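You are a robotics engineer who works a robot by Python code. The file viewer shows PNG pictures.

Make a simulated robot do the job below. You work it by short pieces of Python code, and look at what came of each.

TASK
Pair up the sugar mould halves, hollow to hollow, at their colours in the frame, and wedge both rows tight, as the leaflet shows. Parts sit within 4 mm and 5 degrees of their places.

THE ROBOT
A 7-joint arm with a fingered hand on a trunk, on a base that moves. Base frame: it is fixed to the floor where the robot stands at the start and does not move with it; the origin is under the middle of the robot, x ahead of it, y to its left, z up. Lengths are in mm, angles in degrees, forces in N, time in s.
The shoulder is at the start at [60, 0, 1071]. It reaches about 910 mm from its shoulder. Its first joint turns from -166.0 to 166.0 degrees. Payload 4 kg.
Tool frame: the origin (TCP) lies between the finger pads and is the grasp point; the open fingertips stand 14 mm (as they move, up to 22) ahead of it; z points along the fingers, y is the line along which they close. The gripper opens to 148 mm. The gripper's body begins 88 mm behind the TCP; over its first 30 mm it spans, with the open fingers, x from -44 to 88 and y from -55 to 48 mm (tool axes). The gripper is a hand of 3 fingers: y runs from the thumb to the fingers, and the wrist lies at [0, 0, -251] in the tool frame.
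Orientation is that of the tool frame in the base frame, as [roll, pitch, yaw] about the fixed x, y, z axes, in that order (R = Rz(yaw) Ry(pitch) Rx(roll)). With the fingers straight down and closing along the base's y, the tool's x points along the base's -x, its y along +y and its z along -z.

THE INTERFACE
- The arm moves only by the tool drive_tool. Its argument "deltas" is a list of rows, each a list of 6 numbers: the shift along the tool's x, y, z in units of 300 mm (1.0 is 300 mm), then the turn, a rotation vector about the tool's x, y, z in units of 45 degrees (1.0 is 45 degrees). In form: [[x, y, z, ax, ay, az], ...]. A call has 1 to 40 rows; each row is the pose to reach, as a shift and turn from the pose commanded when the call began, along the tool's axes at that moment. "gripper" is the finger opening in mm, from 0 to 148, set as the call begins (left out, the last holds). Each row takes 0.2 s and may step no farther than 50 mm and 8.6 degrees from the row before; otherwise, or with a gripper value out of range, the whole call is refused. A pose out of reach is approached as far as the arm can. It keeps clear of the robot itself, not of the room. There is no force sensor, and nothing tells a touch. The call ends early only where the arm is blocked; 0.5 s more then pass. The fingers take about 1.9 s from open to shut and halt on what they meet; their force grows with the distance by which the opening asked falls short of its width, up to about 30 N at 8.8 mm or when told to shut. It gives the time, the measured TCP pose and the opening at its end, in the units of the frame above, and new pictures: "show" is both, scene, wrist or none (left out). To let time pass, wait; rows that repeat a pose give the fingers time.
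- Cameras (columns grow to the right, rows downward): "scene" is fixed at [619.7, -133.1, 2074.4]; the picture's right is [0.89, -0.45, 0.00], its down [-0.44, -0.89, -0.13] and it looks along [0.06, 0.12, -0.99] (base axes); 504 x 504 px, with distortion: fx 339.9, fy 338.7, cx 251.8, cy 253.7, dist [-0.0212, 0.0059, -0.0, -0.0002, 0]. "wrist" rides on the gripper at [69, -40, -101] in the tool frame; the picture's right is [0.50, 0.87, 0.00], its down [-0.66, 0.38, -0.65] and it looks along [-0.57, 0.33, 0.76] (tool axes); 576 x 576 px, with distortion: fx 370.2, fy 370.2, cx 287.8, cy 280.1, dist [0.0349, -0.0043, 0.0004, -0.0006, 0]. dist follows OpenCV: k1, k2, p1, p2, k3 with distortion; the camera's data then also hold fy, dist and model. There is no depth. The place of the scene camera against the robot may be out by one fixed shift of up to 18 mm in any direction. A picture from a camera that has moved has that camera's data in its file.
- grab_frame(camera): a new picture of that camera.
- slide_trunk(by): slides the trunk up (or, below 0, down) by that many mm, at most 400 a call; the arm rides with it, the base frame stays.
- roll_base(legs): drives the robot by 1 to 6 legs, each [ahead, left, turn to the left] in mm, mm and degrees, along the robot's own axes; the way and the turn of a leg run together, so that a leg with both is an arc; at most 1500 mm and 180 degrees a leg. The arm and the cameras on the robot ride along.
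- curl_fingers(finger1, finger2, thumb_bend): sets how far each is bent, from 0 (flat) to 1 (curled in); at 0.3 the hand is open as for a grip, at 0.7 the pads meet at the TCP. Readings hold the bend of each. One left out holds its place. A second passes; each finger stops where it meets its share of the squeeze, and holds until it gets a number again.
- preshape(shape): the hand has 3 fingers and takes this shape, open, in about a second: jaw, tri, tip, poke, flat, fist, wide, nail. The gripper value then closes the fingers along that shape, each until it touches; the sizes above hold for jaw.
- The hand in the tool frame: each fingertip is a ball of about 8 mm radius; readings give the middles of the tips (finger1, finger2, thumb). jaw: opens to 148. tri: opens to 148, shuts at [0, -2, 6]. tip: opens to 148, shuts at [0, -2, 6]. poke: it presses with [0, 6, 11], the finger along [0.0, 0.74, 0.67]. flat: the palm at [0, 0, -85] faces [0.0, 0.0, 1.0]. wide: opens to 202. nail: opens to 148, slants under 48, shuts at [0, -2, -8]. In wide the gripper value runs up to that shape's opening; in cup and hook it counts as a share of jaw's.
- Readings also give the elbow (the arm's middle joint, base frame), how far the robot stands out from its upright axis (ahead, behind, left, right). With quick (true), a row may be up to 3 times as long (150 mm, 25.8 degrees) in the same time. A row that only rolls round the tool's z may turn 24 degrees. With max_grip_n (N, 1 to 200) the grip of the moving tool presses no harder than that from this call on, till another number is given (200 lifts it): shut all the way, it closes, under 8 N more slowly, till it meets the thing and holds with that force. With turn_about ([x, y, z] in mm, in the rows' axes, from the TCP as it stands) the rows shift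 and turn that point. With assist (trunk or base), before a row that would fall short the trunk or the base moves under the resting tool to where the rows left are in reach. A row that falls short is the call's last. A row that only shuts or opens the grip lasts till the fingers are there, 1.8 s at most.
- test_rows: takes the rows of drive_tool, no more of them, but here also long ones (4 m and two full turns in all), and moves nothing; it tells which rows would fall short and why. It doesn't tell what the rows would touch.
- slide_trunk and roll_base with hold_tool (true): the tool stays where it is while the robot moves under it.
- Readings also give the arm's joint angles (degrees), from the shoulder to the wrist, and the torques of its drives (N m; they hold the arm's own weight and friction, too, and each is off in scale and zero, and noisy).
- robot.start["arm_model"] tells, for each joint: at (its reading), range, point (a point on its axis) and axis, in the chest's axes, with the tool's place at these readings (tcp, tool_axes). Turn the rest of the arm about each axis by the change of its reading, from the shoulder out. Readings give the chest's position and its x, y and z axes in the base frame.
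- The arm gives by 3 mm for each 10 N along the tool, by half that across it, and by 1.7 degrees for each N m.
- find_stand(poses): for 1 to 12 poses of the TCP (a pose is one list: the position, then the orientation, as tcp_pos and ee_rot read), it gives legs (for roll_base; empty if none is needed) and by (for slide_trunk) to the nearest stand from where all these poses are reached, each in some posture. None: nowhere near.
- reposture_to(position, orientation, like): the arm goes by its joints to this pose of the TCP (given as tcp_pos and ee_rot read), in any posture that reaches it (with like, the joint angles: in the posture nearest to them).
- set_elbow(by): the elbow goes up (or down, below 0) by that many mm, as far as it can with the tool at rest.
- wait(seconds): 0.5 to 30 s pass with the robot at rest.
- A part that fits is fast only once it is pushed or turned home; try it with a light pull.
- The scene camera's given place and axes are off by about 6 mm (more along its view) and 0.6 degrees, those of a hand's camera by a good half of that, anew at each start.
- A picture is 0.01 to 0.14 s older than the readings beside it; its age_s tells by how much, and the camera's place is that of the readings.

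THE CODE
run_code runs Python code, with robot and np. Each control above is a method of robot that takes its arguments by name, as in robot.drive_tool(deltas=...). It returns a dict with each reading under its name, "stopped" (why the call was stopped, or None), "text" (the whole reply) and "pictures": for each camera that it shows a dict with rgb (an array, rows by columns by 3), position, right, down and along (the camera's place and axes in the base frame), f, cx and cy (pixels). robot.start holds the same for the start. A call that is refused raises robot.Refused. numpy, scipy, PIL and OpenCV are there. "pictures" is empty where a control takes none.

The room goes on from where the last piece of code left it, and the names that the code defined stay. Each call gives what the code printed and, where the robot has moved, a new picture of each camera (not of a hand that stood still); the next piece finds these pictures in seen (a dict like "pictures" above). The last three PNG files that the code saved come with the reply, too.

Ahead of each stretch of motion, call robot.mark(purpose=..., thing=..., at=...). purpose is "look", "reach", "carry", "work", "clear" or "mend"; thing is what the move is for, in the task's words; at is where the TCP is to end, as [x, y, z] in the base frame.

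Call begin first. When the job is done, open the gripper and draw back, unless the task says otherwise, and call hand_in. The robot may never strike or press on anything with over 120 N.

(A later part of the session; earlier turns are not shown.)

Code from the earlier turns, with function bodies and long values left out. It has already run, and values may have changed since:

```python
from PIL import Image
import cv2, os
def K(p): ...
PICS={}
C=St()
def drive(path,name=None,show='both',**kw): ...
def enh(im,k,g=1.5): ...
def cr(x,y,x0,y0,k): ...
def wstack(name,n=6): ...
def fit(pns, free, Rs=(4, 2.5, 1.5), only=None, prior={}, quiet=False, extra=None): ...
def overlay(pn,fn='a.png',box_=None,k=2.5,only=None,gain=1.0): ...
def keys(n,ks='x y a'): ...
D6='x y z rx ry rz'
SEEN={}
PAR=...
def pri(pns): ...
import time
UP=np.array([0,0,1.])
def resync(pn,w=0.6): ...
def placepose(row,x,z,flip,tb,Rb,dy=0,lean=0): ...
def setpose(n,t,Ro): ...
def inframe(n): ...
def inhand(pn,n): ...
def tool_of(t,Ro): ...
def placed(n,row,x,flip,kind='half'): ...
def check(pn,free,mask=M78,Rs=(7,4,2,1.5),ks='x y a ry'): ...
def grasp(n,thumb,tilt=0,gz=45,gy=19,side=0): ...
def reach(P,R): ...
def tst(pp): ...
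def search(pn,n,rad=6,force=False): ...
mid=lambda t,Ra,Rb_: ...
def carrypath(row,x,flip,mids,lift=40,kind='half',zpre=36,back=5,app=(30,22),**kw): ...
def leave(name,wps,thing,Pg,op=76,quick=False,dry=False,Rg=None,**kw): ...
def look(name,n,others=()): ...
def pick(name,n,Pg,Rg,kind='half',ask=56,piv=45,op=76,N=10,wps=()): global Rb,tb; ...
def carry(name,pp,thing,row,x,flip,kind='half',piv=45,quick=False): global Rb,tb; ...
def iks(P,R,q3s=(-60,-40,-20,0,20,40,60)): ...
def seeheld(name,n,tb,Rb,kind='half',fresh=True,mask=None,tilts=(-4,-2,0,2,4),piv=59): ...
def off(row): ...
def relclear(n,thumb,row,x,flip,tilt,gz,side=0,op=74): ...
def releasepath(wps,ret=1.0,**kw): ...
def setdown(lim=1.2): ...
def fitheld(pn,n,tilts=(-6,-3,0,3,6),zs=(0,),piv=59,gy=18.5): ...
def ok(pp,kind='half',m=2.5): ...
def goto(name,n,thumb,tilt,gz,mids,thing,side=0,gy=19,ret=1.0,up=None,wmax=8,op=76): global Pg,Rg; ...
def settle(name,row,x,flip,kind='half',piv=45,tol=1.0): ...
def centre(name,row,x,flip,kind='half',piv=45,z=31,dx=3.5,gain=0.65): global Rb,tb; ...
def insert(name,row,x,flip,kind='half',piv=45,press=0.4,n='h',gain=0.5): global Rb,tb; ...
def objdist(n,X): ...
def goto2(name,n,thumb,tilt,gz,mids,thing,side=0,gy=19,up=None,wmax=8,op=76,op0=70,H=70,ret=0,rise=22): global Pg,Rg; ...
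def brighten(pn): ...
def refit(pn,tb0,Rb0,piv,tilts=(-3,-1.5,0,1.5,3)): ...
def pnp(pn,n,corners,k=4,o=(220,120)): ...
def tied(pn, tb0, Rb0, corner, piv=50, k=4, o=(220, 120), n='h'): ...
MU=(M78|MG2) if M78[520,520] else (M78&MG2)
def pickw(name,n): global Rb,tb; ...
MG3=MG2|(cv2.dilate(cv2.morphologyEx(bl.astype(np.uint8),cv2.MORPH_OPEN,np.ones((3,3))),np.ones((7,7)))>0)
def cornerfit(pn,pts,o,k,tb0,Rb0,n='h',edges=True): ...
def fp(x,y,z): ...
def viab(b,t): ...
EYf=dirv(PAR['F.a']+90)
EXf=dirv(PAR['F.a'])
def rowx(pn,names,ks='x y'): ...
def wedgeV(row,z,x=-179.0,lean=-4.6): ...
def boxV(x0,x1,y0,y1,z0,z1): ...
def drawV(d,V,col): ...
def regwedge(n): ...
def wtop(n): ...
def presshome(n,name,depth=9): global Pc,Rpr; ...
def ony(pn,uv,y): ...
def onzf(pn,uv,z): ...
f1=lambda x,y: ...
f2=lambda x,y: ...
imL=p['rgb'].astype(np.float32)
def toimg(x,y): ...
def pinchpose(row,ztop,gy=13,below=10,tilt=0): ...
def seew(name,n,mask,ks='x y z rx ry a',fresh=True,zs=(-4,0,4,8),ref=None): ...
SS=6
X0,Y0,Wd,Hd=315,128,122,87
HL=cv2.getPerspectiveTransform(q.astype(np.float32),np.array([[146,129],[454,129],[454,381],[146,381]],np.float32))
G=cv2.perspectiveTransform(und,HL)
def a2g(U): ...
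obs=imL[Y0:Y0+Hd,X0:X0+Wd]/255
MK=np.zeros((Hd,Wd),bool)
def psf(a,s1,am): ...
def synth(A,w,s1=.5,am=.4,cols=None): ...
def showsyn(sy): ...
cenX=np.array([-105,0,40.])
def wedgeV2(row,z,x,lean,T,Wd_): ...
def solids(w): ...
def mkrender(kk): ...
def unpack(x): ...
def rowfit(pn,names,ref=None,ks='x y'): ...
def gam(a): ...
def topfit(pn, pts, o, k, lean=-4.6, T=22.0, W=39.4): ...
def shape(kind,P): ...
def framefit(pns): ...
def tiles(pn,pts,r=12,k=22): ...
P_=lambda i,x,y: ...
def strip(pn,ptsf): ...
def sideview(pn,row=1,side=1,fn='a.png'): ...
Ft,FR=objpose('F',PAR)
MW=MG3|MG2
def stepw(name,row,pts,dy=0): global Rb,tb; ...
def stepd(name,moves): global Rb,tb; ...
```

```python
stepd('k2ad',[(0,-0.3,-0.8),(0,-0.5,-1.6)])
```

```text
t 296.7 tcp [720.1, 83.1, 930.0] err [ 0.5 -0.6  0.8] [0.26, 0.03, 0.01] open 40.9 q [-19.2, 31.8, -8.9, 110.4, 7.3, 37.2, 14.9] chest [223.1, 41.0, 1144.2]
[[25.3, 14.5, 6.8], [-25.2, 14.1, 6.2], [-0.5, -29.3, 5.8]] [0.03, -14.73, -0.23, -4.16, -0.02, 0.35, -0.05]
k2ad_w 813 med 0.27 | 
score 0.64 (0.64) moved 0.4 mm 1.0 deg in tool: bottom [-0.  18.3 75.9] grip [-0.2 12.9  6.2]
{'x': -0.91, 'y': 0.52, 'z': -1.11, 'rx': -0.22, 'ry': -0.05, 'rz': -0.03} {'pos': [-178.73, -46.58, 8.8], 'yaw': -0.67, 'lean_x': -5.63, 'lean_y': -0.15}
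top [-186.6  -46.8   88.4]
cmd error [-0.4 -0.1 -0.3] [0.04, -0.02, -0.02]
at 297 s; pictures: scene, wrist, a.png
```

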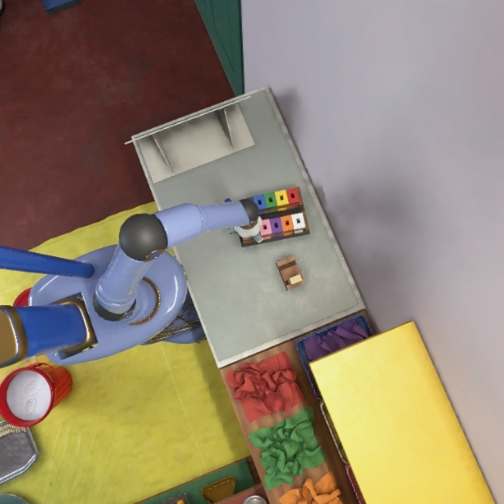

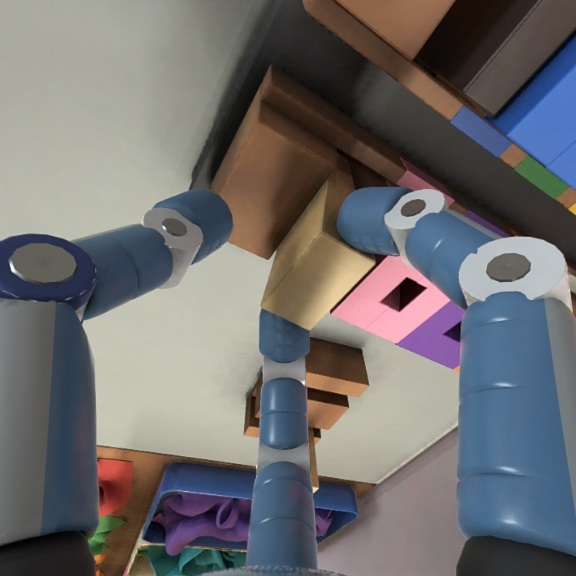

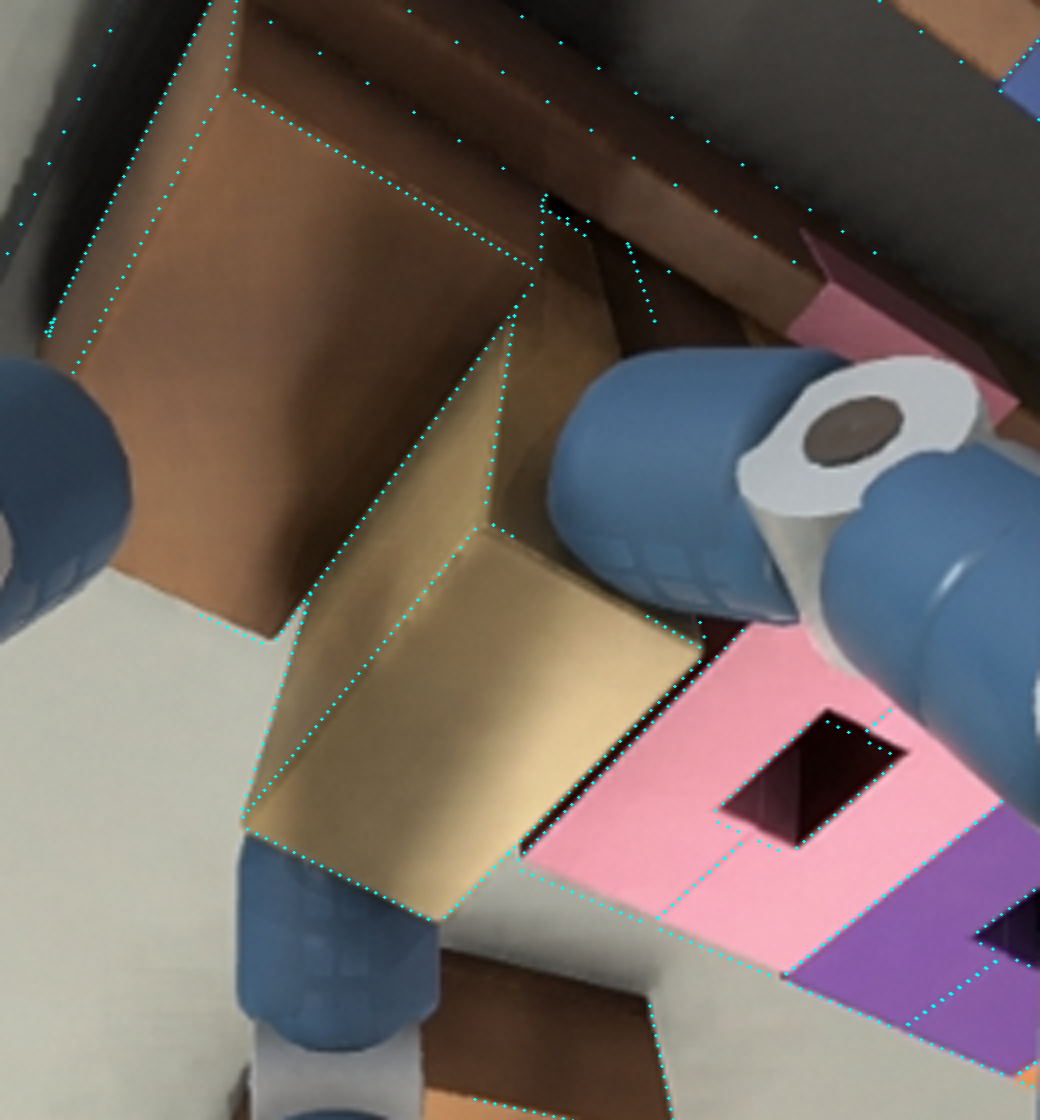

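```python
regwedge('WB');P1,R0=C.P.copy(),C.R.copy()
robot.mark(purpose='clear',thing='wedge',at=P1.round().tolist())
r=drive([(P1,R0)],gripper=56);print(r['fingertips'],r['joint torques']);time.sleep(1.0)
seew('k2ae','WB',MU|MG3,zs=(-3,-1.5,0));wstack('k2ae_w',6)
overlay('k2ae_w','a.png',k=4,box_=(200,100,460,380));enh(gam(PICS['k2ae_w']['rgb'][130:345,250:400]),7,1.1).save('b.png')
```

```text
t 297.8 tcp [718.1, 83.0, 929.6] err [-1.1 -0.6  0.7] [0.34, 0.12, 0.03] open 53.2 q [-19.2, 31.8, -8.9, 110.5, 7.3, 37.3, 14.9] chest [222.8, 41.0, 1144.2]
[[25.9, 16.9, 3.2], [-25.8, 16.5, 5.0], [0.0, -35.6, 6.0]] [-0.16, -16.11, -0.77, -6.28, -0.1, -0.5, 0.01]
WB 0.63 {'pos': [-180.05, -47.5, 10.35], 'yaw': -0.27, 'lean_x': -3.94, 'lean_y': 0.91} top 90.15 seen tcp [717.8  83.4 928.9] cmd [719.2  83.6 928.9]
at 298 s; pictures: scene, wrist, a.png, b.png
```

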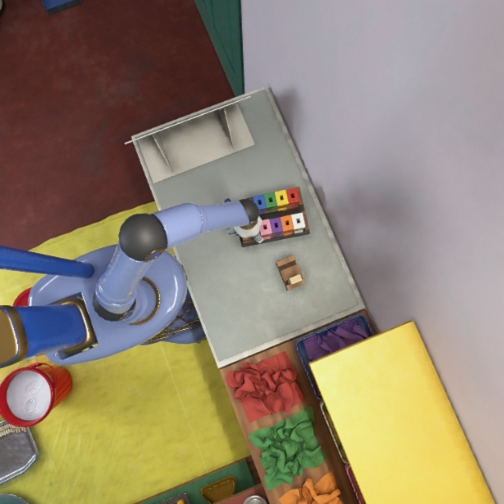

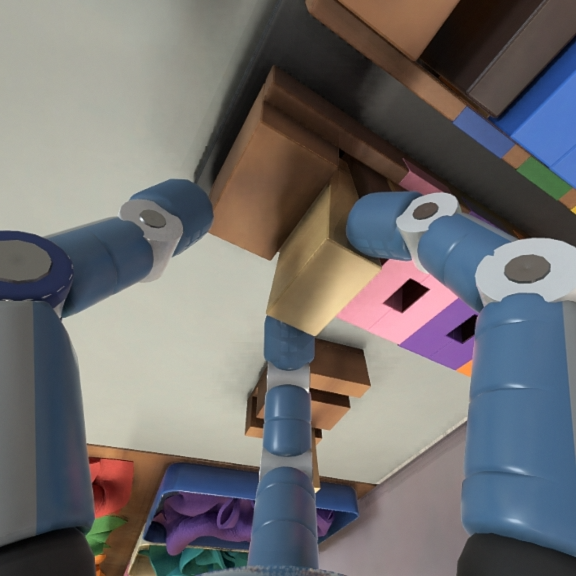

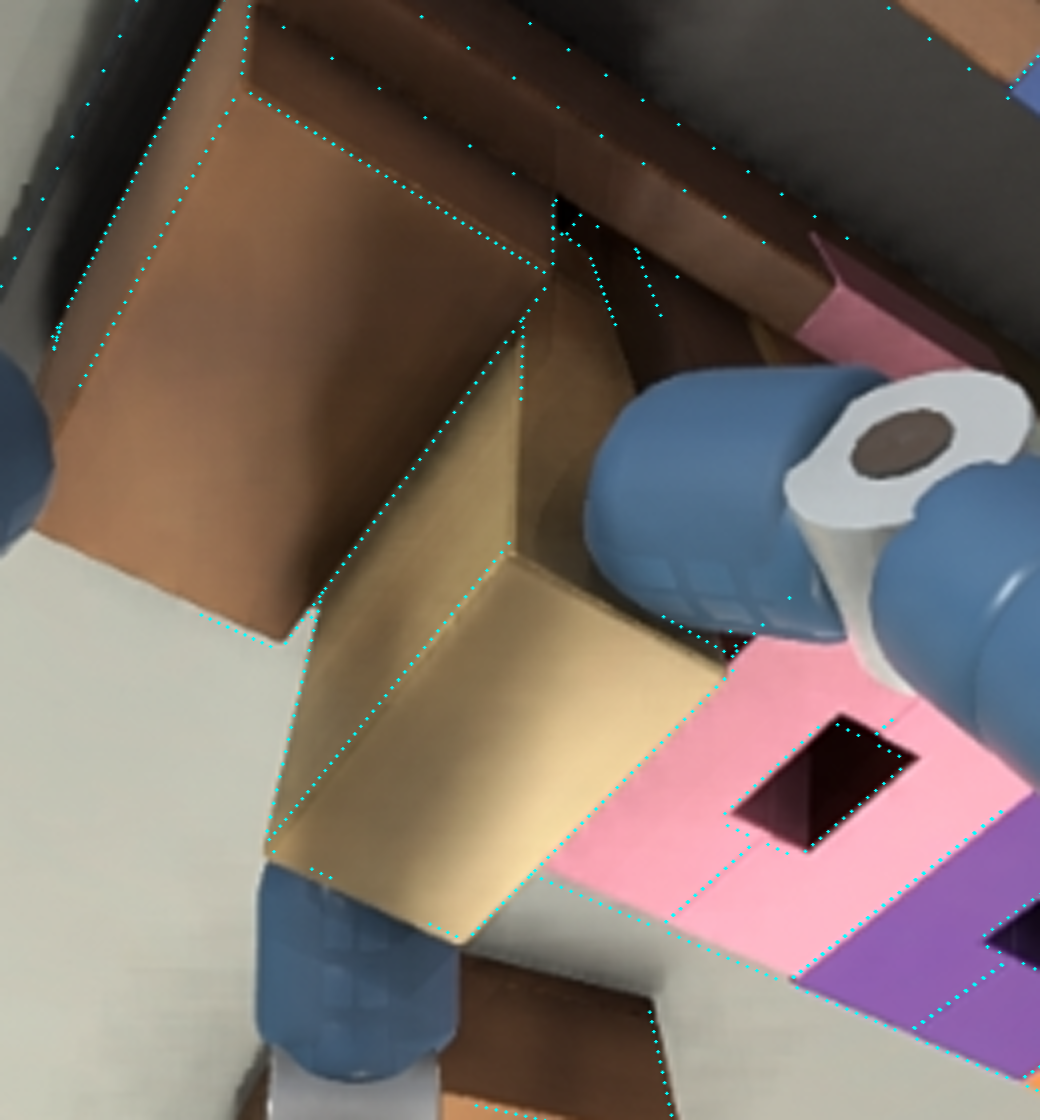

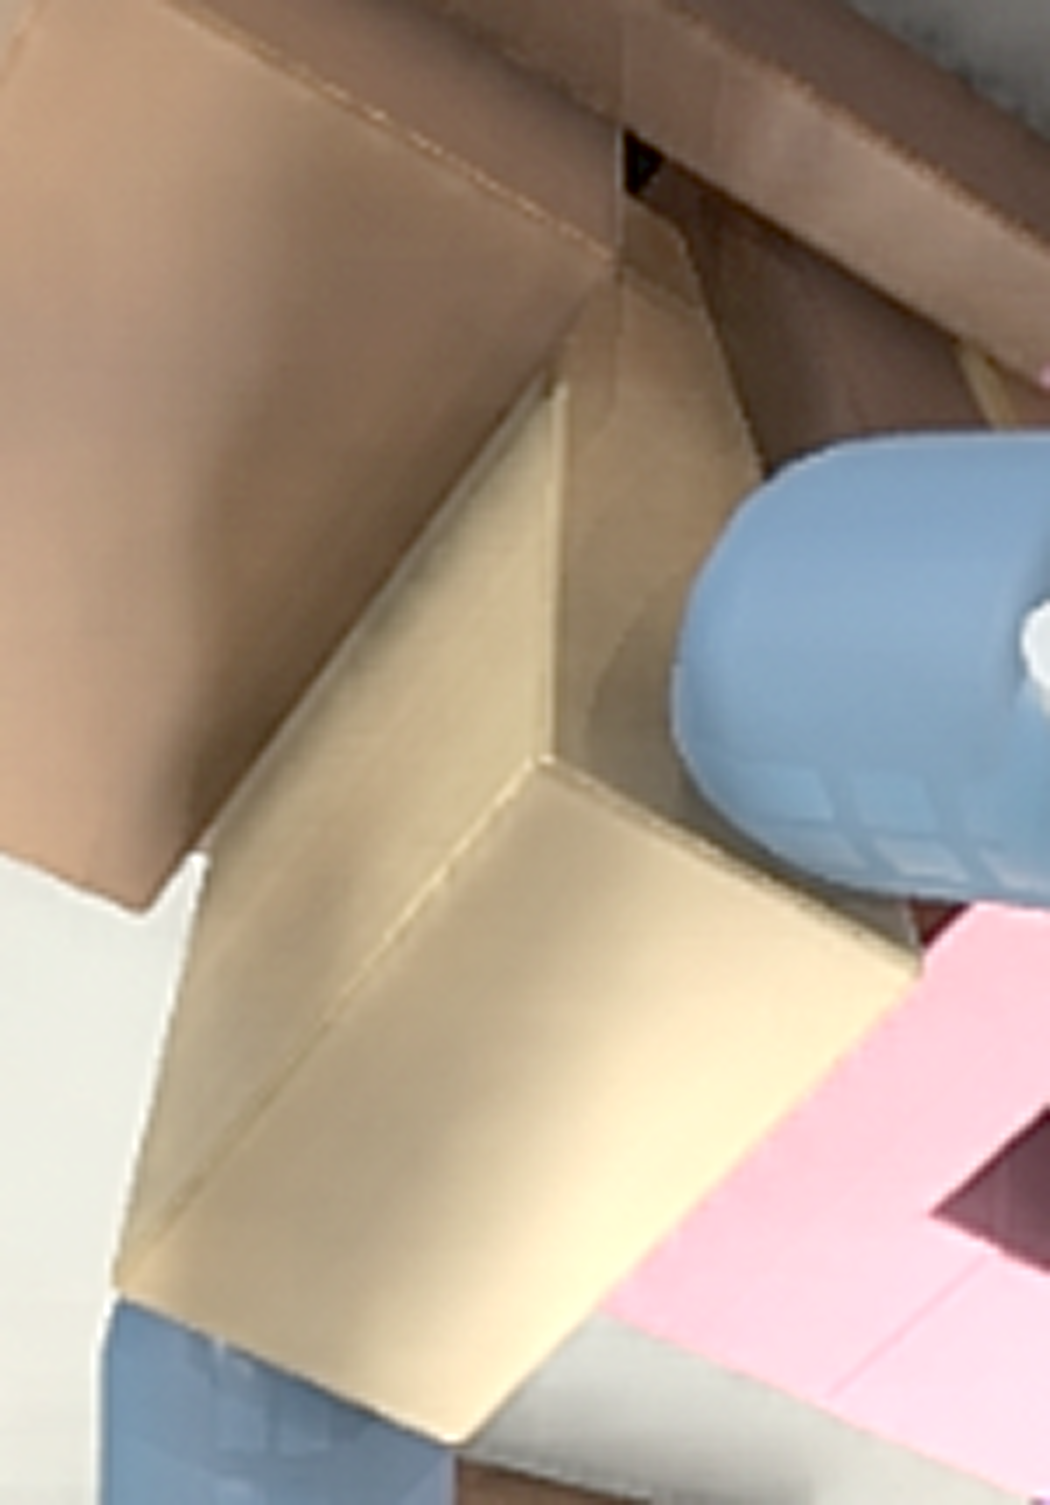

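```python
r=drive([(P1-1.5*EXf,R0),(P1-3*EXf,R0)],gripper=68);print(r['fingertips'],r['joint torques']);time.sleep(1.0)
seew('k2af','WB',MU|MG3,zs=(-5,-3,-1.5,0));wstack('k2af_w',6)
overlay('k2af_w','a.png',k=4,box_=(200,100,460,380));enh(gam(PICS['k2af_w']['rgb'][130:345,260:410]),7,1.1).save('b.png')
```

```text
t 298.5 tcp [716.9, 83.6, 931.3] err [ 0.6 -0.8  2.4] [0.32, 0.02, 0.03] open 67.0 q [-19.5, 31.4, -8.9, 110.9, 7.2, 37.1, 15.1] chest [223.0, 41.0, 1144.2]
[[34.7, 21.6, 5.9], [-35.0, 22.4, 5.9], [-0.2, -42.4, 5.7]] [-0.17, -14.9, -0.24, -4.8, 0.03, 0.17, -0.01]
WB 0.69 {'pos': [-178.53, -47.55, 6.38], 'yaw': -0.32, 'lean_x': -5.51, 'lean_y': 0.75} top 86.0 seen tcp [716.9  84.6 929.6] cmd [716.3  84.4 928.9]
at 299 s; pictures: scene, wrist, a.png, b.png
```

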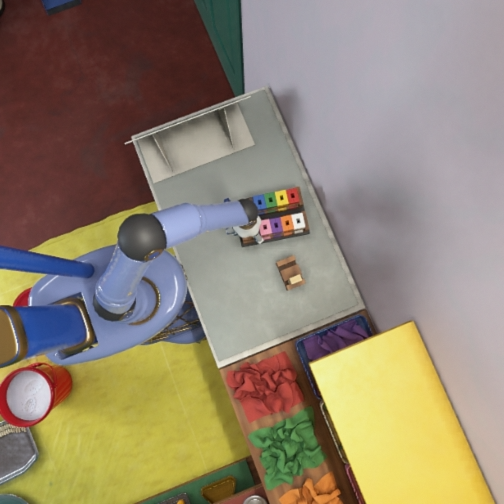

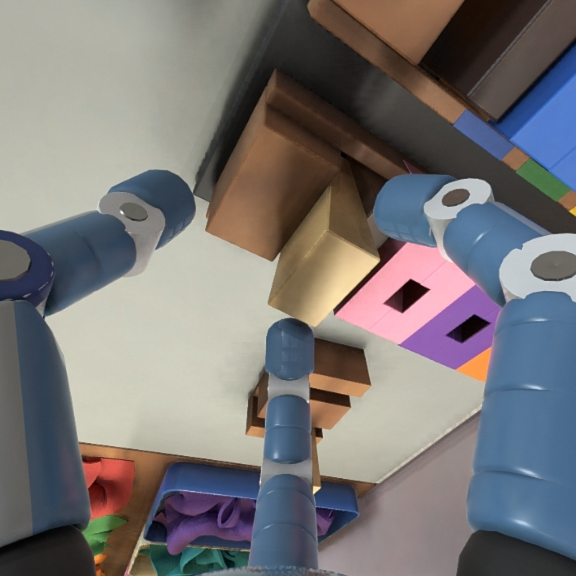

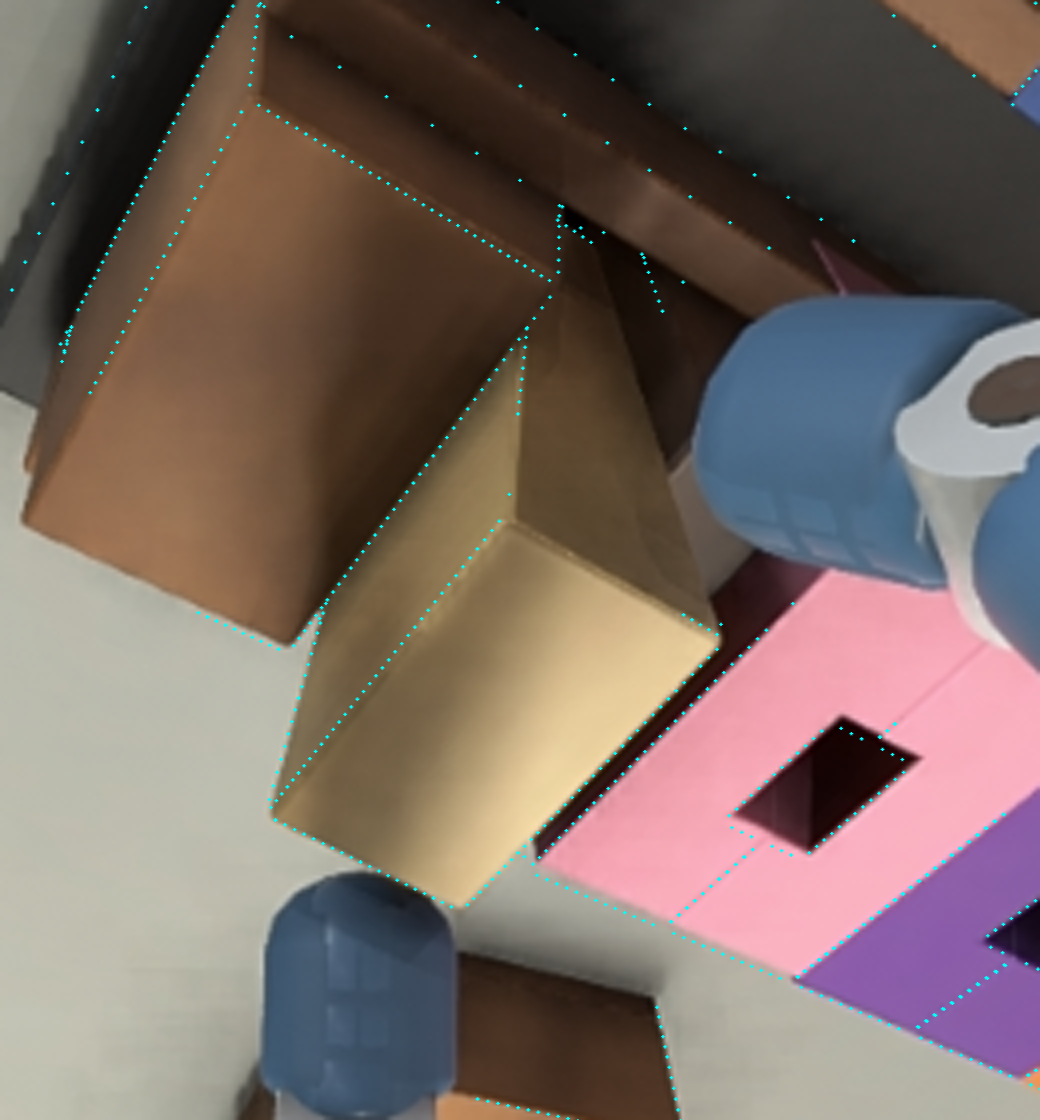

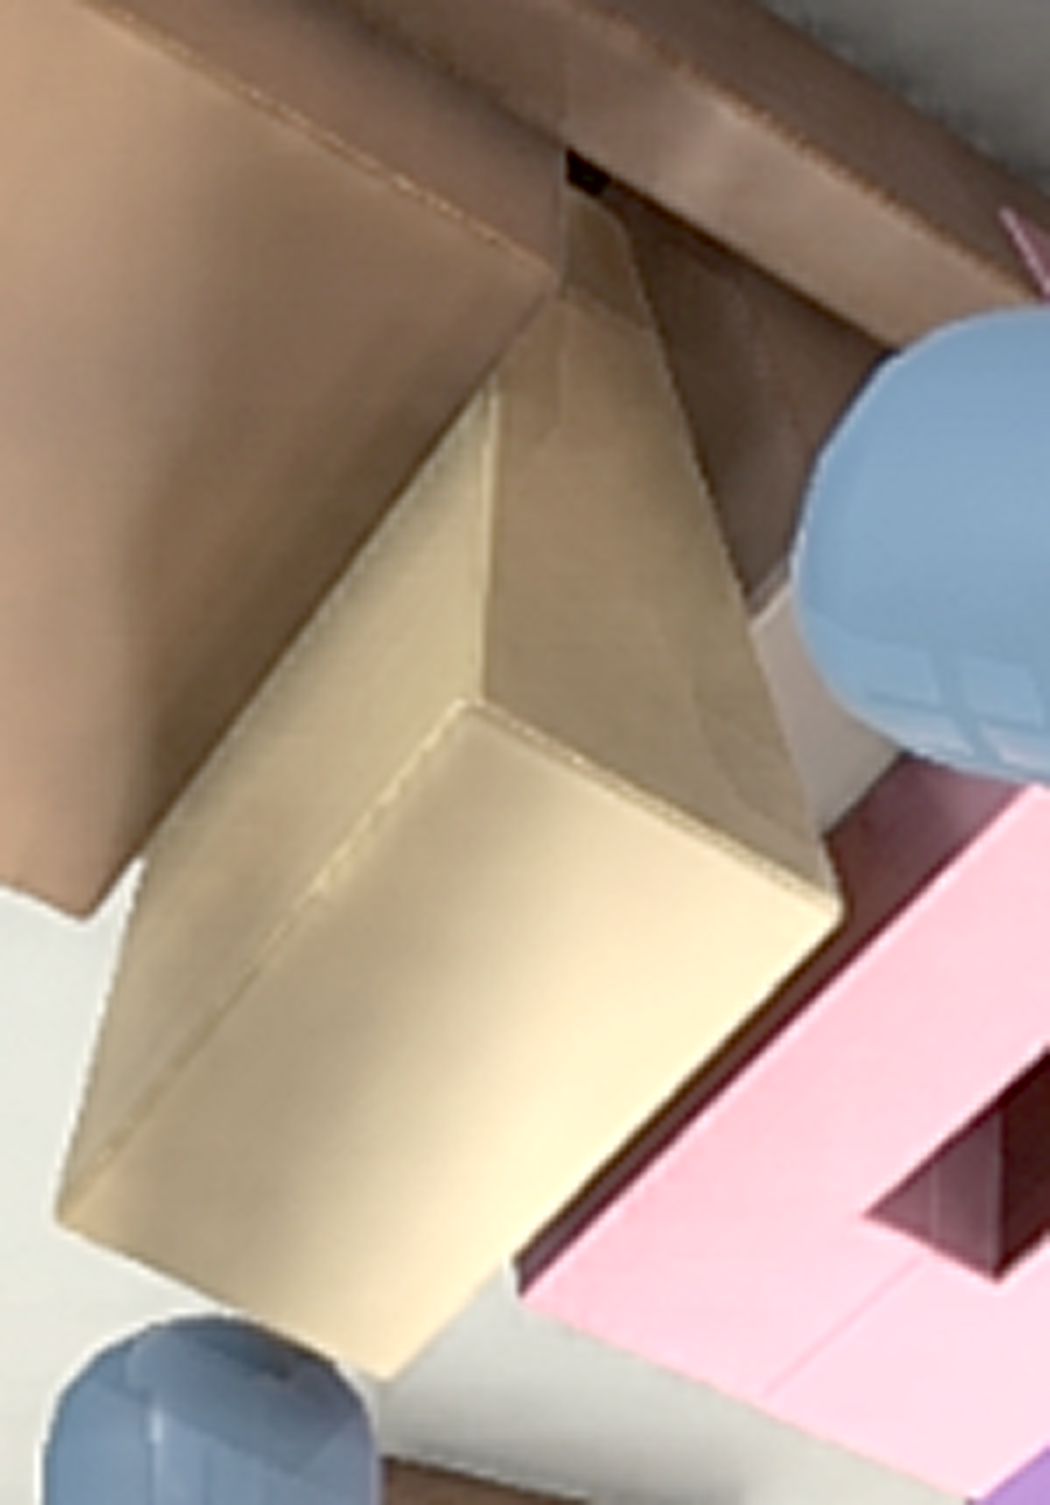

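```python
def hgt(pn,nb,nt,fb,ft,o,k):
    P_=lambda u:cr(u[0],u[1],o[0],o[1],k)
    a_=onzf(pn,P_(nb),49.8);b_=onzf(pn,P_(fb),49.8);print(a_,b_,round(a_[1]-b_[1],2))
    for z in range(83,93):
        c_=onzf(pn,P_(nt),z-1.2);d_=onzf(pn,P_(ft),z-1.2);print(z,c_,d_,round(c_[1]-d_[1],2))
hgt('k2af_w',(492,378),(475,703),(146,860),(57,1220),(260,130),7)
topfit('k2af_w',[(475,703),(843,910),(388,1380),(58,1218)],(260,130),7)
topfit('k2ae_w',[(542,758),(922,968),(457,1445),(113,1288)],(250,130),7)
topfit('k2ac_w',[(485,710),(872,920),(424,1402),(75,1240)],(250,130),7)
```

```text
[-191.8  -26.5   49.8] [-191.4  -65.9   49.8] 39.41
83 [-195.   -28.8   81.8] [-195.1  -69.2   81.8] 40.48
84 [-195.5  -28.2   82.8] [-195.6  -68.3   82.8] 40.09
85 [-195.9  -27.8   83.8] [-196.1  -67.4   83.8] 39.69
86 [-196.4  -27.2   84.8] [-196.6  -66.5   84.8] 39.3
87 [-196.9  -26.7   85.8] [-197.   -65.6   85.8] 38.91
88 [-197.4  -26.2   86.8] [-197.5  -64.7   86.8] 38.51
89 [-197.8  -25.7   87.8] [-197.9  -63.8   87.8] 38.12
90 [-198.3  -25.2   88.8] [-198.4  -62.9   88.8] 37.72
91 [-198.8  -24.7   89.8] [-198.9  -62.    89.8] 37.33
92 [-199.2  -24.2   90.8] [-199.4  -61.1   90.8] 36.94
k2af_w top middle [-185.1  -47.6   84.6   -0.8   -0.3] res [-0.1 -0.4 -0.1  0.4  0.2 -0.2 -0.   0.2 -0.2 -0.2]
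k2ae_w top middle [-184.5  -48.4   89.    -0.8    0.1] res [-0.2 -0.3 -0.   0.4  0.   0.2  0.2 -0.2 -0.2  0. ]
k2ac_w top middle [-185.6  -47.    89.2   -0.4    0.6] res [-0.1 -0.3  0.1  0.3 -0.2 -0.2  0.2  0.2 -0.1  0.3]
at 299 s; pictures: none, as the robot has not moved
```

```python
def setpanel(x0,y0,w_,h_):
    global X0,Y0,Wd,Hd,G,obs
    X0,Y0,Wd,Hd=x0,y0,w_,h_
    gx,gy_=np.meshgrid(X0+(np.arange(Wd*SS)+.5)/SS-.5,Y0+(np.arange(Hd*SS)+.5)/SS-.5)
    pl=PICS['leaf_w'];und=cv2.undistortPoints(np.stack([gx,gy_],-1).reshape(-1,1,2).astype(np.float64),K(pl),np.array(pl['dist'],float),P=K(pl)).reshape(Hd*SS,Wd*SS,2)
    G=cv2.perspectiveTransform(und,HL);obs=imL[Y0:Y0+Hd,X0:X0+Wd]/255
def p2g(U,k):
    pl=PICS['leaf_w'];U=np.array(U,float);u=np.c_[X0+(Wd*k-U[:,0])/k-.5,Y0+(Hd*k-U[:,1])/k-.5]
    u=cv2.undistortPoints(u.reshape(-1,1,2),K(pl),np.array(pl['dist'],float),P=K(pl));return cv2.perspectiveTransform(u,HL).reshape(-1,2)
Afin=np.array([[0.3057,0.089],[0.1432,-0.1887],[0,0.261]]);render=mkrender(0);solF=solids
def panelfit(step,k,Xs,Us,mask,z0):
    global solids,MK
    MK=mask
    def solids(w):
        S=solF([w[0],w[1],-186.6,-4.7,22.4,40,20,12.5,52.5])
        if step==10:
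            S=[s_ for s_ in S if s_[1]!='wedge']
            for V,nm in S:
                if nm=='sp': V[:,2]+=(w[0] if V[0,1]>0 else w[1])-60
        return S
    g=p2g(Us,k);Y=np.array(Xs,float)@Afin;Yc=Y-Y.mean(0);s=(Yc*(g-g.mean(0))).sum()/(Yc**2).sum();o=g.mean(0)-s*Y.mean(0)
    def unp(x):
        Al=Afin*s*[1+x[0]/30,1+x[1]/25];Al=Al+np.array([[0,x[6]/110],[0,0],[0,0]]);return np.vstack([Al,o+x[2:4]-cenX@(Al-Afin*s)]),[z0+x[4]*5,z0+x[5]*5]
    x=np.zeros(7)
    for it in range(9):
        sy,cols=synth(*unp(x));r0=(sy-obs)[MK].ravel();wt=1/np.sqrt(1+(r0/0.03)**2);J=[]
        for i in range(7):
            d=np.zeros(7);d[i]=0.2;J.append(((synth(*unp(x+d),cols=cols)[0]-synth(*unp(x-d),cols=cols)[0])[MK].ravel())/0.4)
        x+=1.4*np.linalg.lstsq(np.array(J).T*wt[:,None],-r0*wt,rcond=None)[0]
    print(step,'tops',np.round(unp(x)[1],1).tolist(),round(float(np.abs(r0).mean()),4),np.round(unp(x)[0],4).tolist());return synth(*unp(x))[0]
def mk(polys_in,polys_out,k):
    m=np.zeros((Hd,Wd),np.uint8)
    for ps,v in((polys_in,1),(polys_out,0)):
        for q_ in ps: cv2.fillPoly(m,[np.round(np.array([Wd,Hd])-np.array(q_)/k-.5).astype(np.int32)],v)
    return m>0
setpanel(142,212,84,88)
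s10=panelfit(10,14,[[-20,-47,70],[-60,-47,70],[-20,47,70],[-100,47,70],[-234.3,90,-12],[24.3,90,-12]],[(415,488),(527,520),(285,650),(512,712),(830,1092),(102,880)],mk([[(80,380),(1100,380),(1100,1140),(80,1140)]],[[(790,620),(865,620),(865,735),(790,735)],[(665,790),(740,790),(740,895),(665,895)]],14),102);o10=obs.copy()
setpanel(450,132,70,86)
s11=panelfit(11,16,[[-20,-47,70],[-100,-47,70],[-60,47,70],[-140,47,70],[-234.3,90,-12]],[(220,557),(482,630),(203,783),(465,852),(707,1252)],mk([[(30,430),(1010,430),(1010,1310),(260,1310),(260,950),(90,640)]],[[(710,680),(795,680),(795,790),(710,790)],[(570,865),(650,865),(650,980),(570,980)]],16),132);o11=obs.copy()
cell=lambda a:cv2.resize(a[::-1,::-1],(700,720),interpolation=cv2.INTER_CUBIC)
Image.fromarray(np.clip(np.vstack([np.hstack([cell(o10),cell(o11)]),np.hstack([cell(s10),cell(s11)])])*255*1.9,0,255).astype(np.uint8)).save('a.png')
```

```text
10 tops [102.1, 102.2] 0.0117 [[0.2017, 0.0589], [0.0945, -0.1247], [0.0, 0.1725], [205.4624, 248.7557]]
11 tops [136.3, 135.2] 0.0085 [[0.2005, 0.059], [0.0939, -0.1248], [0.0, 0.1726], [514.2254, 164.4101]]
at 299 s; pictures: a.png
```

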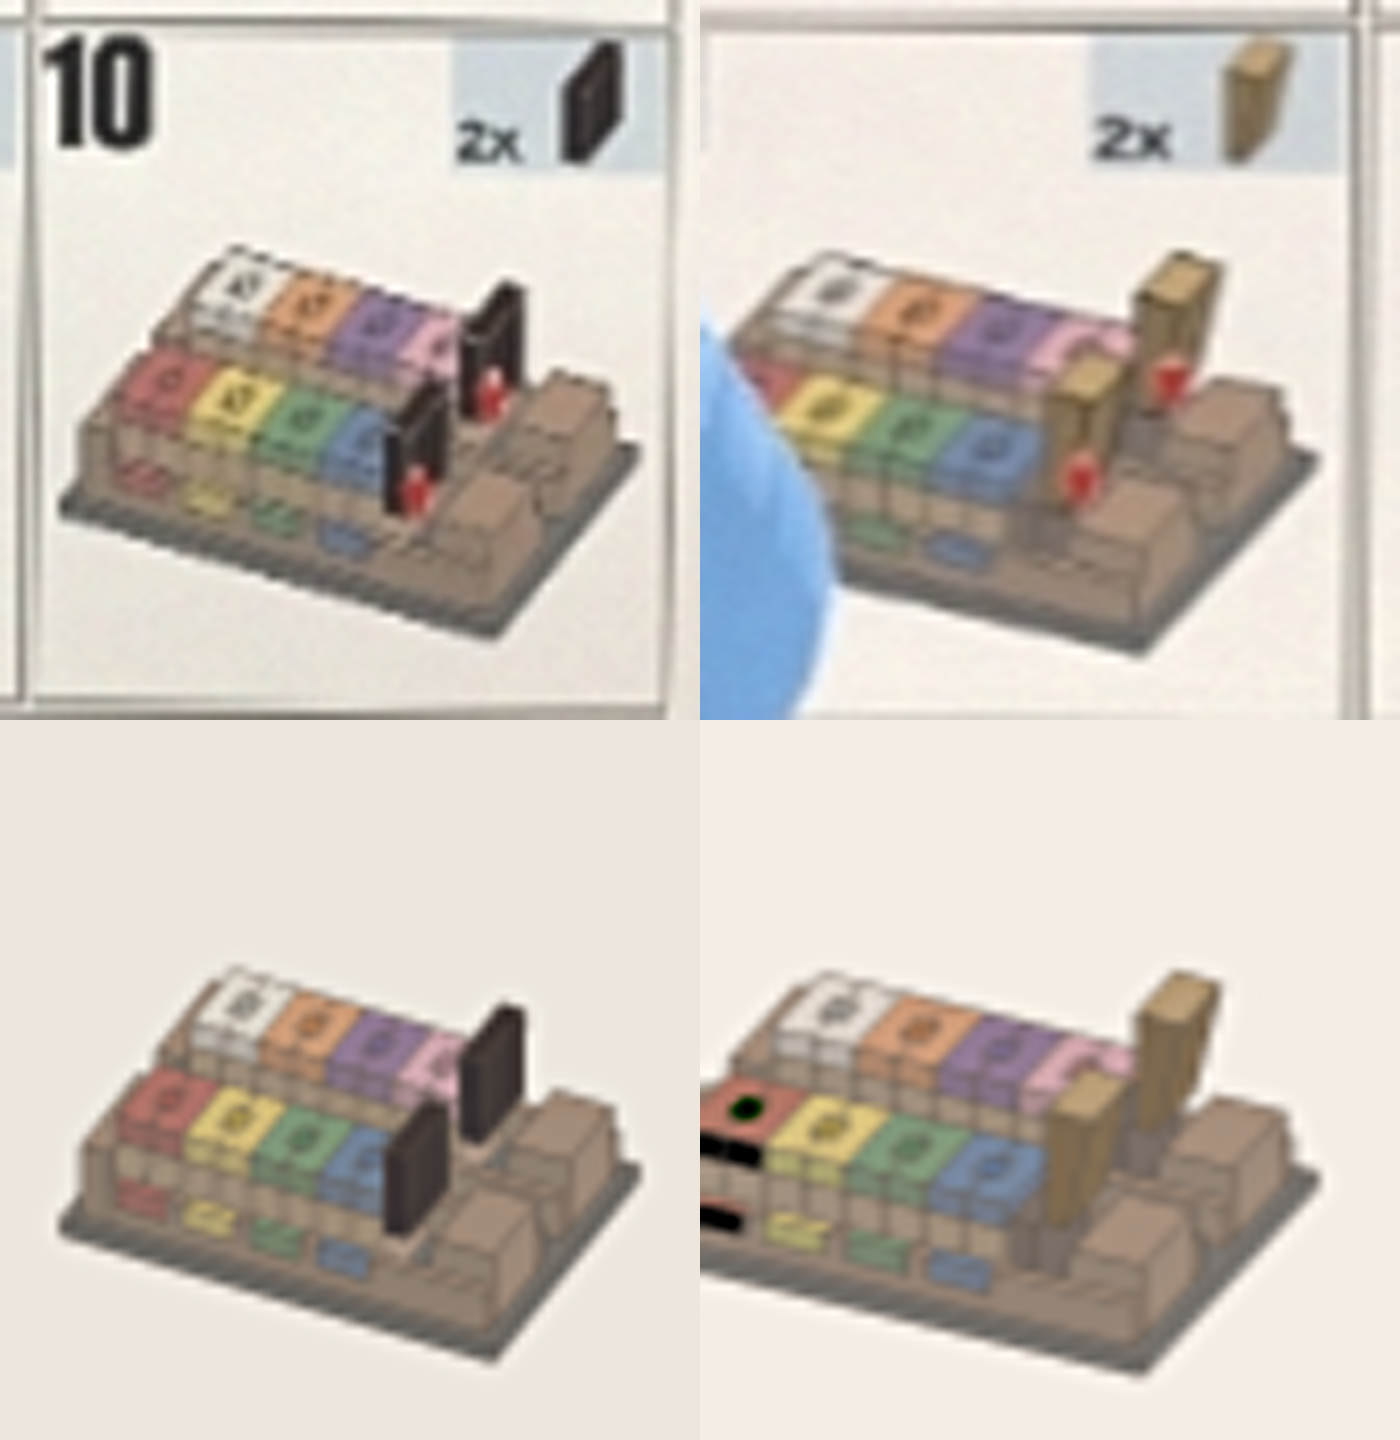

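```python
def bundle(pns,halves):
    sv=dict(PAR);svS={pn:list(SEEN[pn]) for pn in pns}
    fr=['cP','cO','cL','kN','kB','kT','kW','kH','pN','pF','pW','rS','rT','rH','eT','eH','hH','hT','hW','nD','nW','hB']
    pr={k:(0,v[1]*2) for k,v in pri(pns).items()};pr['rY']=(47,0.001)
    for k in fr: pr[k]=(PAR[k],0.5)
    hk=sum([keys(n,'x y a') for n in halves],[])
    for k in hk: pr[k]=(PAR[k],1.5)
    for pn in pns: SEEN[pn]=[n for n in SEEN[pn] if n not in('h','WA','WB')]
    out=fit(pns,fr+['rY']+hk+sum([keys(pn,D6) for pn in pns],[]),Rs=(2,1.5,1.5),only=['F']+halves,prior=pr,quiet=True)
    print({k:round(float(PAR[k]),2) for k in fr})
    for r_ in 'AB':
        o=[]
        for i in range(4):
            if r_+str(2*i) in halves and r_+str(2*i+1) in halves:
                xa,xb=inframe(r_+str(2*i))['pos'][0],inframe(r_+str(2*i+1))['pos'][0];pc=-PAR['cP']*(i+.5)+PAR['cO'];o.append((round(xa,2),round(xb,2),round(pc,2),round((xa+xb)/2-pc,2)))
        print(r_,o)
    PAR.update(sv);SEEN.update(svS)
HA=['A%d'%i for i in range(8)];HB=['B%d'%i for i in range(8)]
bundle(['b1d_w','w1p_w','w2p_w','o2p_w','o1p_w','v1p_w','v2p_w','p1p_w','p2p_w','s2p_w','s1p_w','k2p_w','v1a_w','v2a_w'],HA+HB)
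bundle(['k2t_w','k2v_w','k2w_w','k2x_w','k2y_w','k2z_w','k2aa_w','k2ab_w','k2af_w'],HA+HB)
```

```text
{'cP': 40.17, 'cO': 0.29, 'cL': 30.09, 'kN': 225.9, 'kB': 183.88, 'kT': 191.76, 'kW': 52.83, 'kH': 49.57, 'pN': 234.78, 'pF': 24.37, 'pW': 90.44, 'rS': 54.54, 'rT': 7.41, 'rH': 27.68, 'eT': 15.73, 'eH': 49.7, 'hH': 70.09, 'hT': 19.77, 'hW': 51.99, 'nD': 5.51, 'nW': 17.1, 'hB': 16.58}
A [(-9.8, -29.86, np.float64(-19.8), np.float64(-0.03)), (-49.58, -70.06, np.float64(-59.97), np.float64(0.15)), (-89.77, -110.49, np.float64(-100.14), np.float64(0.01)), (-130.36, -150.07, np.float64(-140.31), np.float64(0.1))]
B [(-9.75, -30.23, np.float64(-19.8), np.float64(-0.19)), (-50.2, -70.1, np.float64(-59.97), np.float64(-0.18)), (-89.84, -110.17, np.float64(-100.14), np.float64(0.14)), (-129.86, -149.91, np.float64(-140.31), np.float64(0.43))]
{'cP': 40.3, 'cO': 0.45, 'cL': 30.28, 'kN': 226.24, 'kB': 183.53, 'kT': 192.12, 'kW': 52.8, 'kH': 50.15, 'pN': 234.34, 'pF': 24.53, 'pW': 91.36, 'rS': 54.56, 'rT': 7.31, 'rH': 28.27, 'eT': 15.61, 'eH': 49.16, 'hH': 70.8, 'hT': 19.66, 'hW': 52.05, 'nD': 5.38, 'nW': 17.16, 'hB': 16.65}
A [(-10.08, -30.3, np.float64(-19.7), np.float64(-0.49)), (-50.3, -70.52, np.float64(-60.01), np.float64(-0.4)), (-90.33, -110.61, np.float64(-100.31), np.float64(-0.16)), (-130.29, -150.7, np.float64(-140.62), np.float64(0.12))]
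B [(-9.56, -30.32, np.float64(-19.7), np.float64(-0.24)), (-50.08, -70.52, np.float64(-60.01), np.float64(-0.29)), (-90.12, -110.55, np.float64(-100.31), np.float64(-0.02)), (-130.22, -150.7, np.float64(-140.62), np.float64(0.16))]
at 299 s; pictures: none, as the robot has not moved
```

```python
def solG(w,step):
    zA,zB,xt,off_,pit,sT,blk,kN,pN=w
    S=[(boxV(-pN,24,-90,90,-12,0),'plate')]
    for row in(1,-1):
        y=row*47
        S+=[(boxV(0,16,y-35,y+35,0,50),'wood'),(boxV(-kN,0,y+27,y+35,0,28),'wood'),(boxV(-kN,0,y-35,y-27,0,28),'wood')]
        V=boxV(-kN,-blk,y-27,y+27,0,50);V[[1,3],0]=-blk+8;S.append((V,'wood'))
        x_=lambda i:-80-off_-pit*(i-4)
        for i in range(8):
            S+=[(boxV(x_(i+1),x_(i),y-26,y+26,0,52.7),'half'),(boxV(x_(i+1),x_(i),y-26,y+26,52.7,70),'c%d%d'%(row,i//2))]
        for i in range(4):
            xc=x_(2*i+1);xp=-20-40*i;S+=[(boxV(xc-6,xc+6,y-8.6,y+8.6,70,70.05),'h%d%d'%(row,i)),(boxV(xp-15,xp+15,y+27,y+35.3,12.5,28.3),'c%d%d'%(row,i))]
        z=zA if row>0 else zB
        if step==10: S+=[(boxV(x_(8)-sT,x_(8),y-25.5,y+25.5,z-60,z),'sp')]
        else: S+=[(boxV(x_(8)-sT,x_(8),y-25.5,y+25.5,0,60),'sp'),(wedgeV2(row,z,xt,-4.7,22.8,40),'wedge')]
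    return S
def genfit(step,Ai,wi,fr):
    global solids
    solids=lambda w:solG(w,step);wsc=np.array([3.5,3.5,3,3,.6,3,3,3,3])
    def unp(x):
        A=Ai.copy();dA=x[:6].reshape(3,2)/np.array([[110],[70],[40]]);A[:3]+=dA;A[3]+=x[6:8]-cenX@dA
        return A,np.array(wi)+x[8:]*wsc
    x=np.zeros(17);fi=list(range(8))+[8+i for i in fr]
    for it in range(7):
        sy,cols=synth(*unp(x));r0=(sy-obs)[MK].ravel();wt=1/np.sqrt(1+(r0/0.03)**2);J=[]
        for i in fi:
            d=np.zeros(17);d[i]=0.2;J.append(((synth(*unp(x+d),cols=cols)[0]-synth(*unp(x-d),cols=cols)[0])[MK].ravel())/0.4)
        x[fi]+=1.4*np.linalg.lstsq(np.array(J).T*wt[:,None],-r0*wt,rcond=None)[0]
    print(step,dict(zip('zA zB xt off pit sT blk kN pN'.split(),np.round(unp(x)[1],2).tolist())),round(float(np.abs(r0).mean()),4))
setpanel(315,128,122,87);MK=np.zeros((Hd,Wd),bool);MK[6:83,5:118]=True
genfit(12,np.vstack([Afin,[409.64,173.91]]),[92,92,-186.6,0,20,15,191.7,226,234],[0,1,2,3,4,6,7,8])
setpanel(142,212,84,88);MK=mk([[(80,380),(1100,380),(1100,1140),(80,1140)]],[[(790,620),(865,620),(865,735),(790,735)],[(665,790),(740,790),(740,895),(665,895)]],14)
genfit(10,np.array([[0.2017,0.0589],[0.0945,-0.1247],[0.0,0.1725],[205.4624,248.7557]]),[102,102,-186.6,0,20,15,191.7,226,234],[0,1,3,4,6,7,8])
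```

```text
12 {'zA': 92.61, 'zB': 92.9, 'xt': -184.06, 'off': -1.51, 'pit': 19.85, 'sT': 15.0, 'blk': 189.29, 'kN': 223.49, 'pN': 232.71} 0.0103
10 {'zA': 101.92, 'zB': 101.82, 'xt': -186.6, 'off': 0.98, 'pit': 20.09, 'sT': 15.0, 'blk': 193.27, 'kN': 227.07, 'pN': 236.72} 0.0117
at 299 s; pictures: none, as the robot has not moved
```

```python
resync('k2af_w',1.0)
Pq,Rq=pinchpose(-1,86,gy=14.5,below=9.5);Pq=Pq+0.2*EYf-0.2*EXf;Rq=C.R.copy();print(FR.T@(Pq-C.P))
robot.mark(purpose='work',thing='wedge',at=(Pq-3*UP).round().tolist())
r=drive([(Pq,Rq)]+[(Pq+d*EXf,Rq) for d in(0,0.8,1.8,2.2)],gripper=40,max_grip_n=14);print(r['fingertips'],r['joint torques'])
time.sleep(0.4);seew('k2ag','WB',MW,zs=(0,));overlay('k2ag_w',k=4,box_=(200,100,460,380))
tb,Rb=inhand('k2ag_w','WB');print(tb,tb+Rb@[0,0,70]);print('top',(FR.T@(wtop('WB')-Ft)).round(2))
```

```text
cmd error [0.6 0.2 0.7] [-0.04, -0.01, 0.04]
[ 1.8 -0.4 -2.6]
t 300.0 tcp [719.5, 82.1, 929.9] err [-1.2 -1.1  2.9] [0.36, 0.04, -0.01] open 41.1 q [-19.1, 32.0, -8.9, 110.4, 7.3, 37.0, 14.8] chest [222.7, 41.1, 1144.2]
[[26.0, 14.2, 7.0], [-26.7, 14.1, 5.4], [0.2, -26.8, 6.4]] [0.07, -15.29, -0.59, -4.97, -0.05, -0.19, 0.01]
WB 0.63 {'pos': [-178.75, -47.46, 5.77], 'yaw': -0.71, 'lean_x': -5.12, 'lean_y': 0.22} top 85.45 seen tcp [718.9  83.4 927.4] cmd [720.7  83.2 927. ]
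[-0.9 18.3 77.5] [-0.4 13.7  7.7]
top [-185.9  -47.1   85.5]
at 300 s; pictures: scene, wrist, a.png
```

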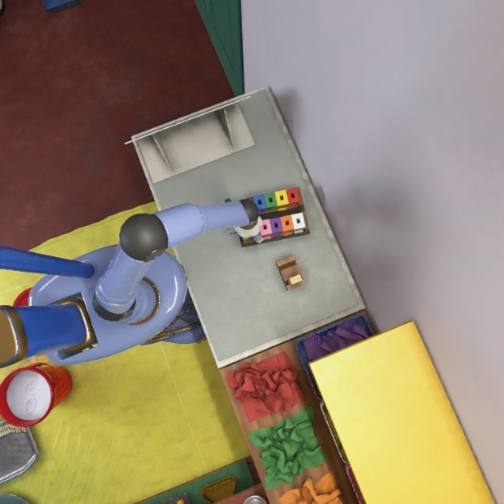

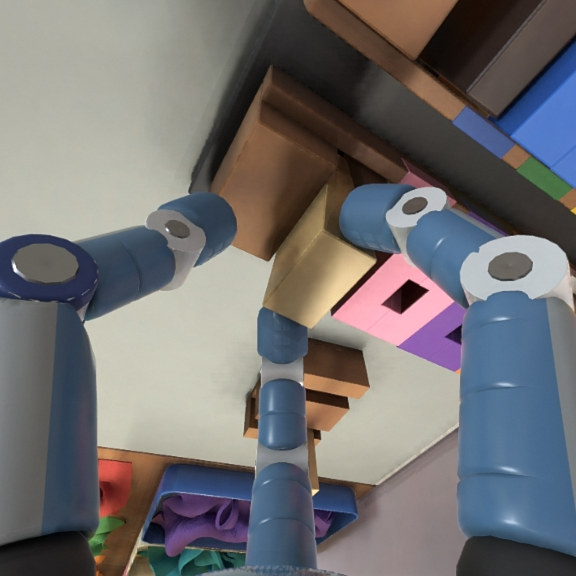

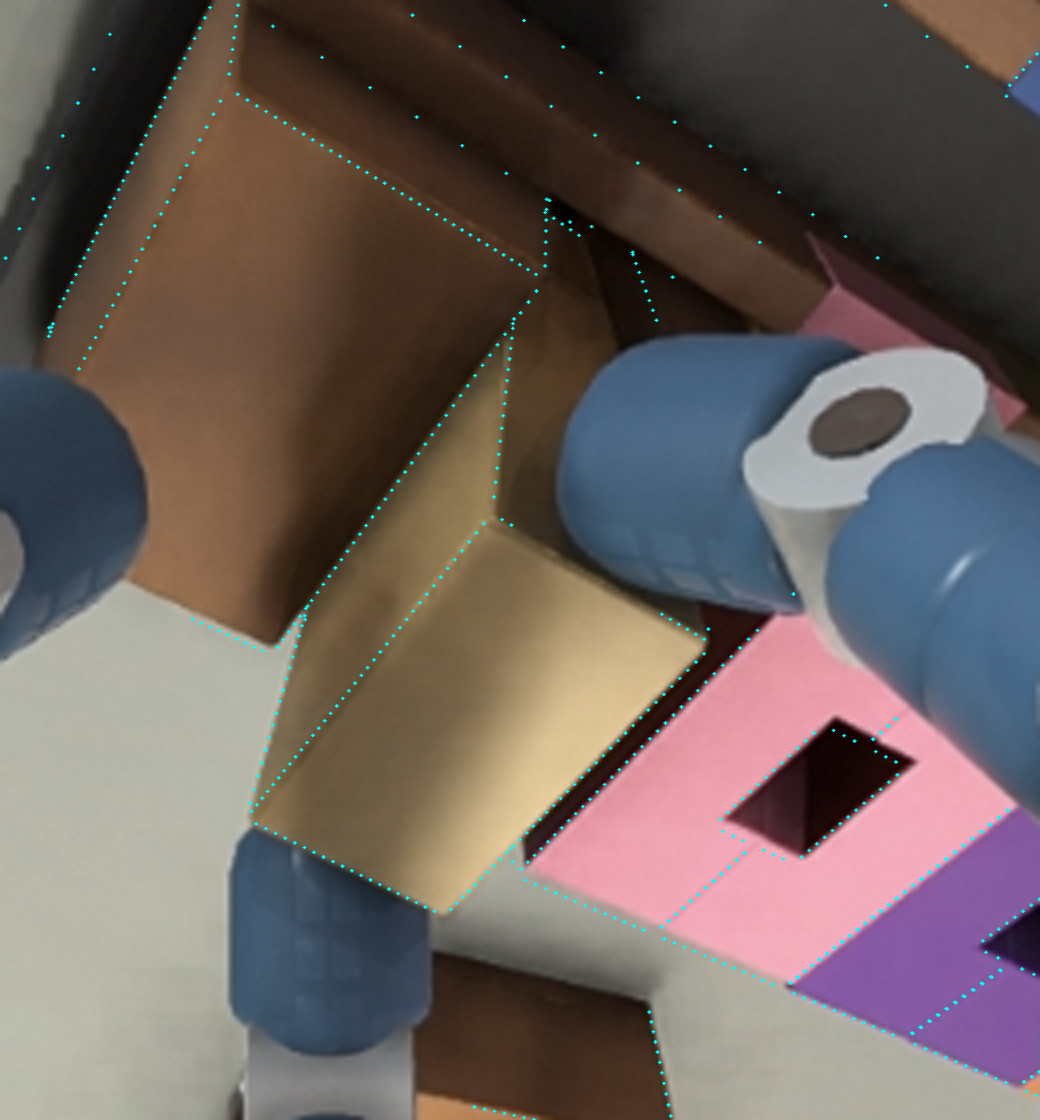

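```python
def pushw(name,n,dzs,dx=0,dy=0):
    P0,R0=C.P.copy(),C.R.copy()
    r=drive([(P0+dz*UP+(dx*EXf+dy*EYf)*(i+1)/len(dzs),R0) for i,dz in enumerate(dzs)]);print(r['fingertips'],r['joint torques']);time.sleep(0.5)
    seew(name,n,MW,zs=(0,-1));t_,R_=inhand(name+'_w',n);print('grip',t_+R_@[0,0,70],'top',(FR.T@(wtop(n)-Ft)).round(2));overlay(name+'_w',k=4,box_=(200,100,460,380))
pushw('k2ah','WB',[-1.3,-2.6,-4.0],dx=-0.5)
```

```text
t 301.1 tcp [719.4, 81.0, 925.0] err [-0.8 -2.3  2. ] [0.34, -0.06, -0.01] open 40.6 q [-19.0, 32.3, -8.8, 110.7, 7.4, 36.3, 14.7] chest [222.9, 41.1, 1144.2]
[[26.0, 14.2, 7.0], [-25.9, 16.6, 6.5], [-0.2, -27.8, 5.8]] [0.24, -13.58, -0.47, -3.58, -0.07, 0.16, -0.02]
WB 0.67 {'pos': [-178.15, -47.35, 4.53], 'yaw': -0.33, 'lean_x': -5.77, 'lean_y': 0.01} top 84.13 seen tcp [718.3  82.7 923.9] cmd [720.2  83.3 923. ]
grip [ 0.3 13.9  5.5] top [-186.2  -47.3   84.1]
at 301 s; pictures: scene, wrist, a.png
```

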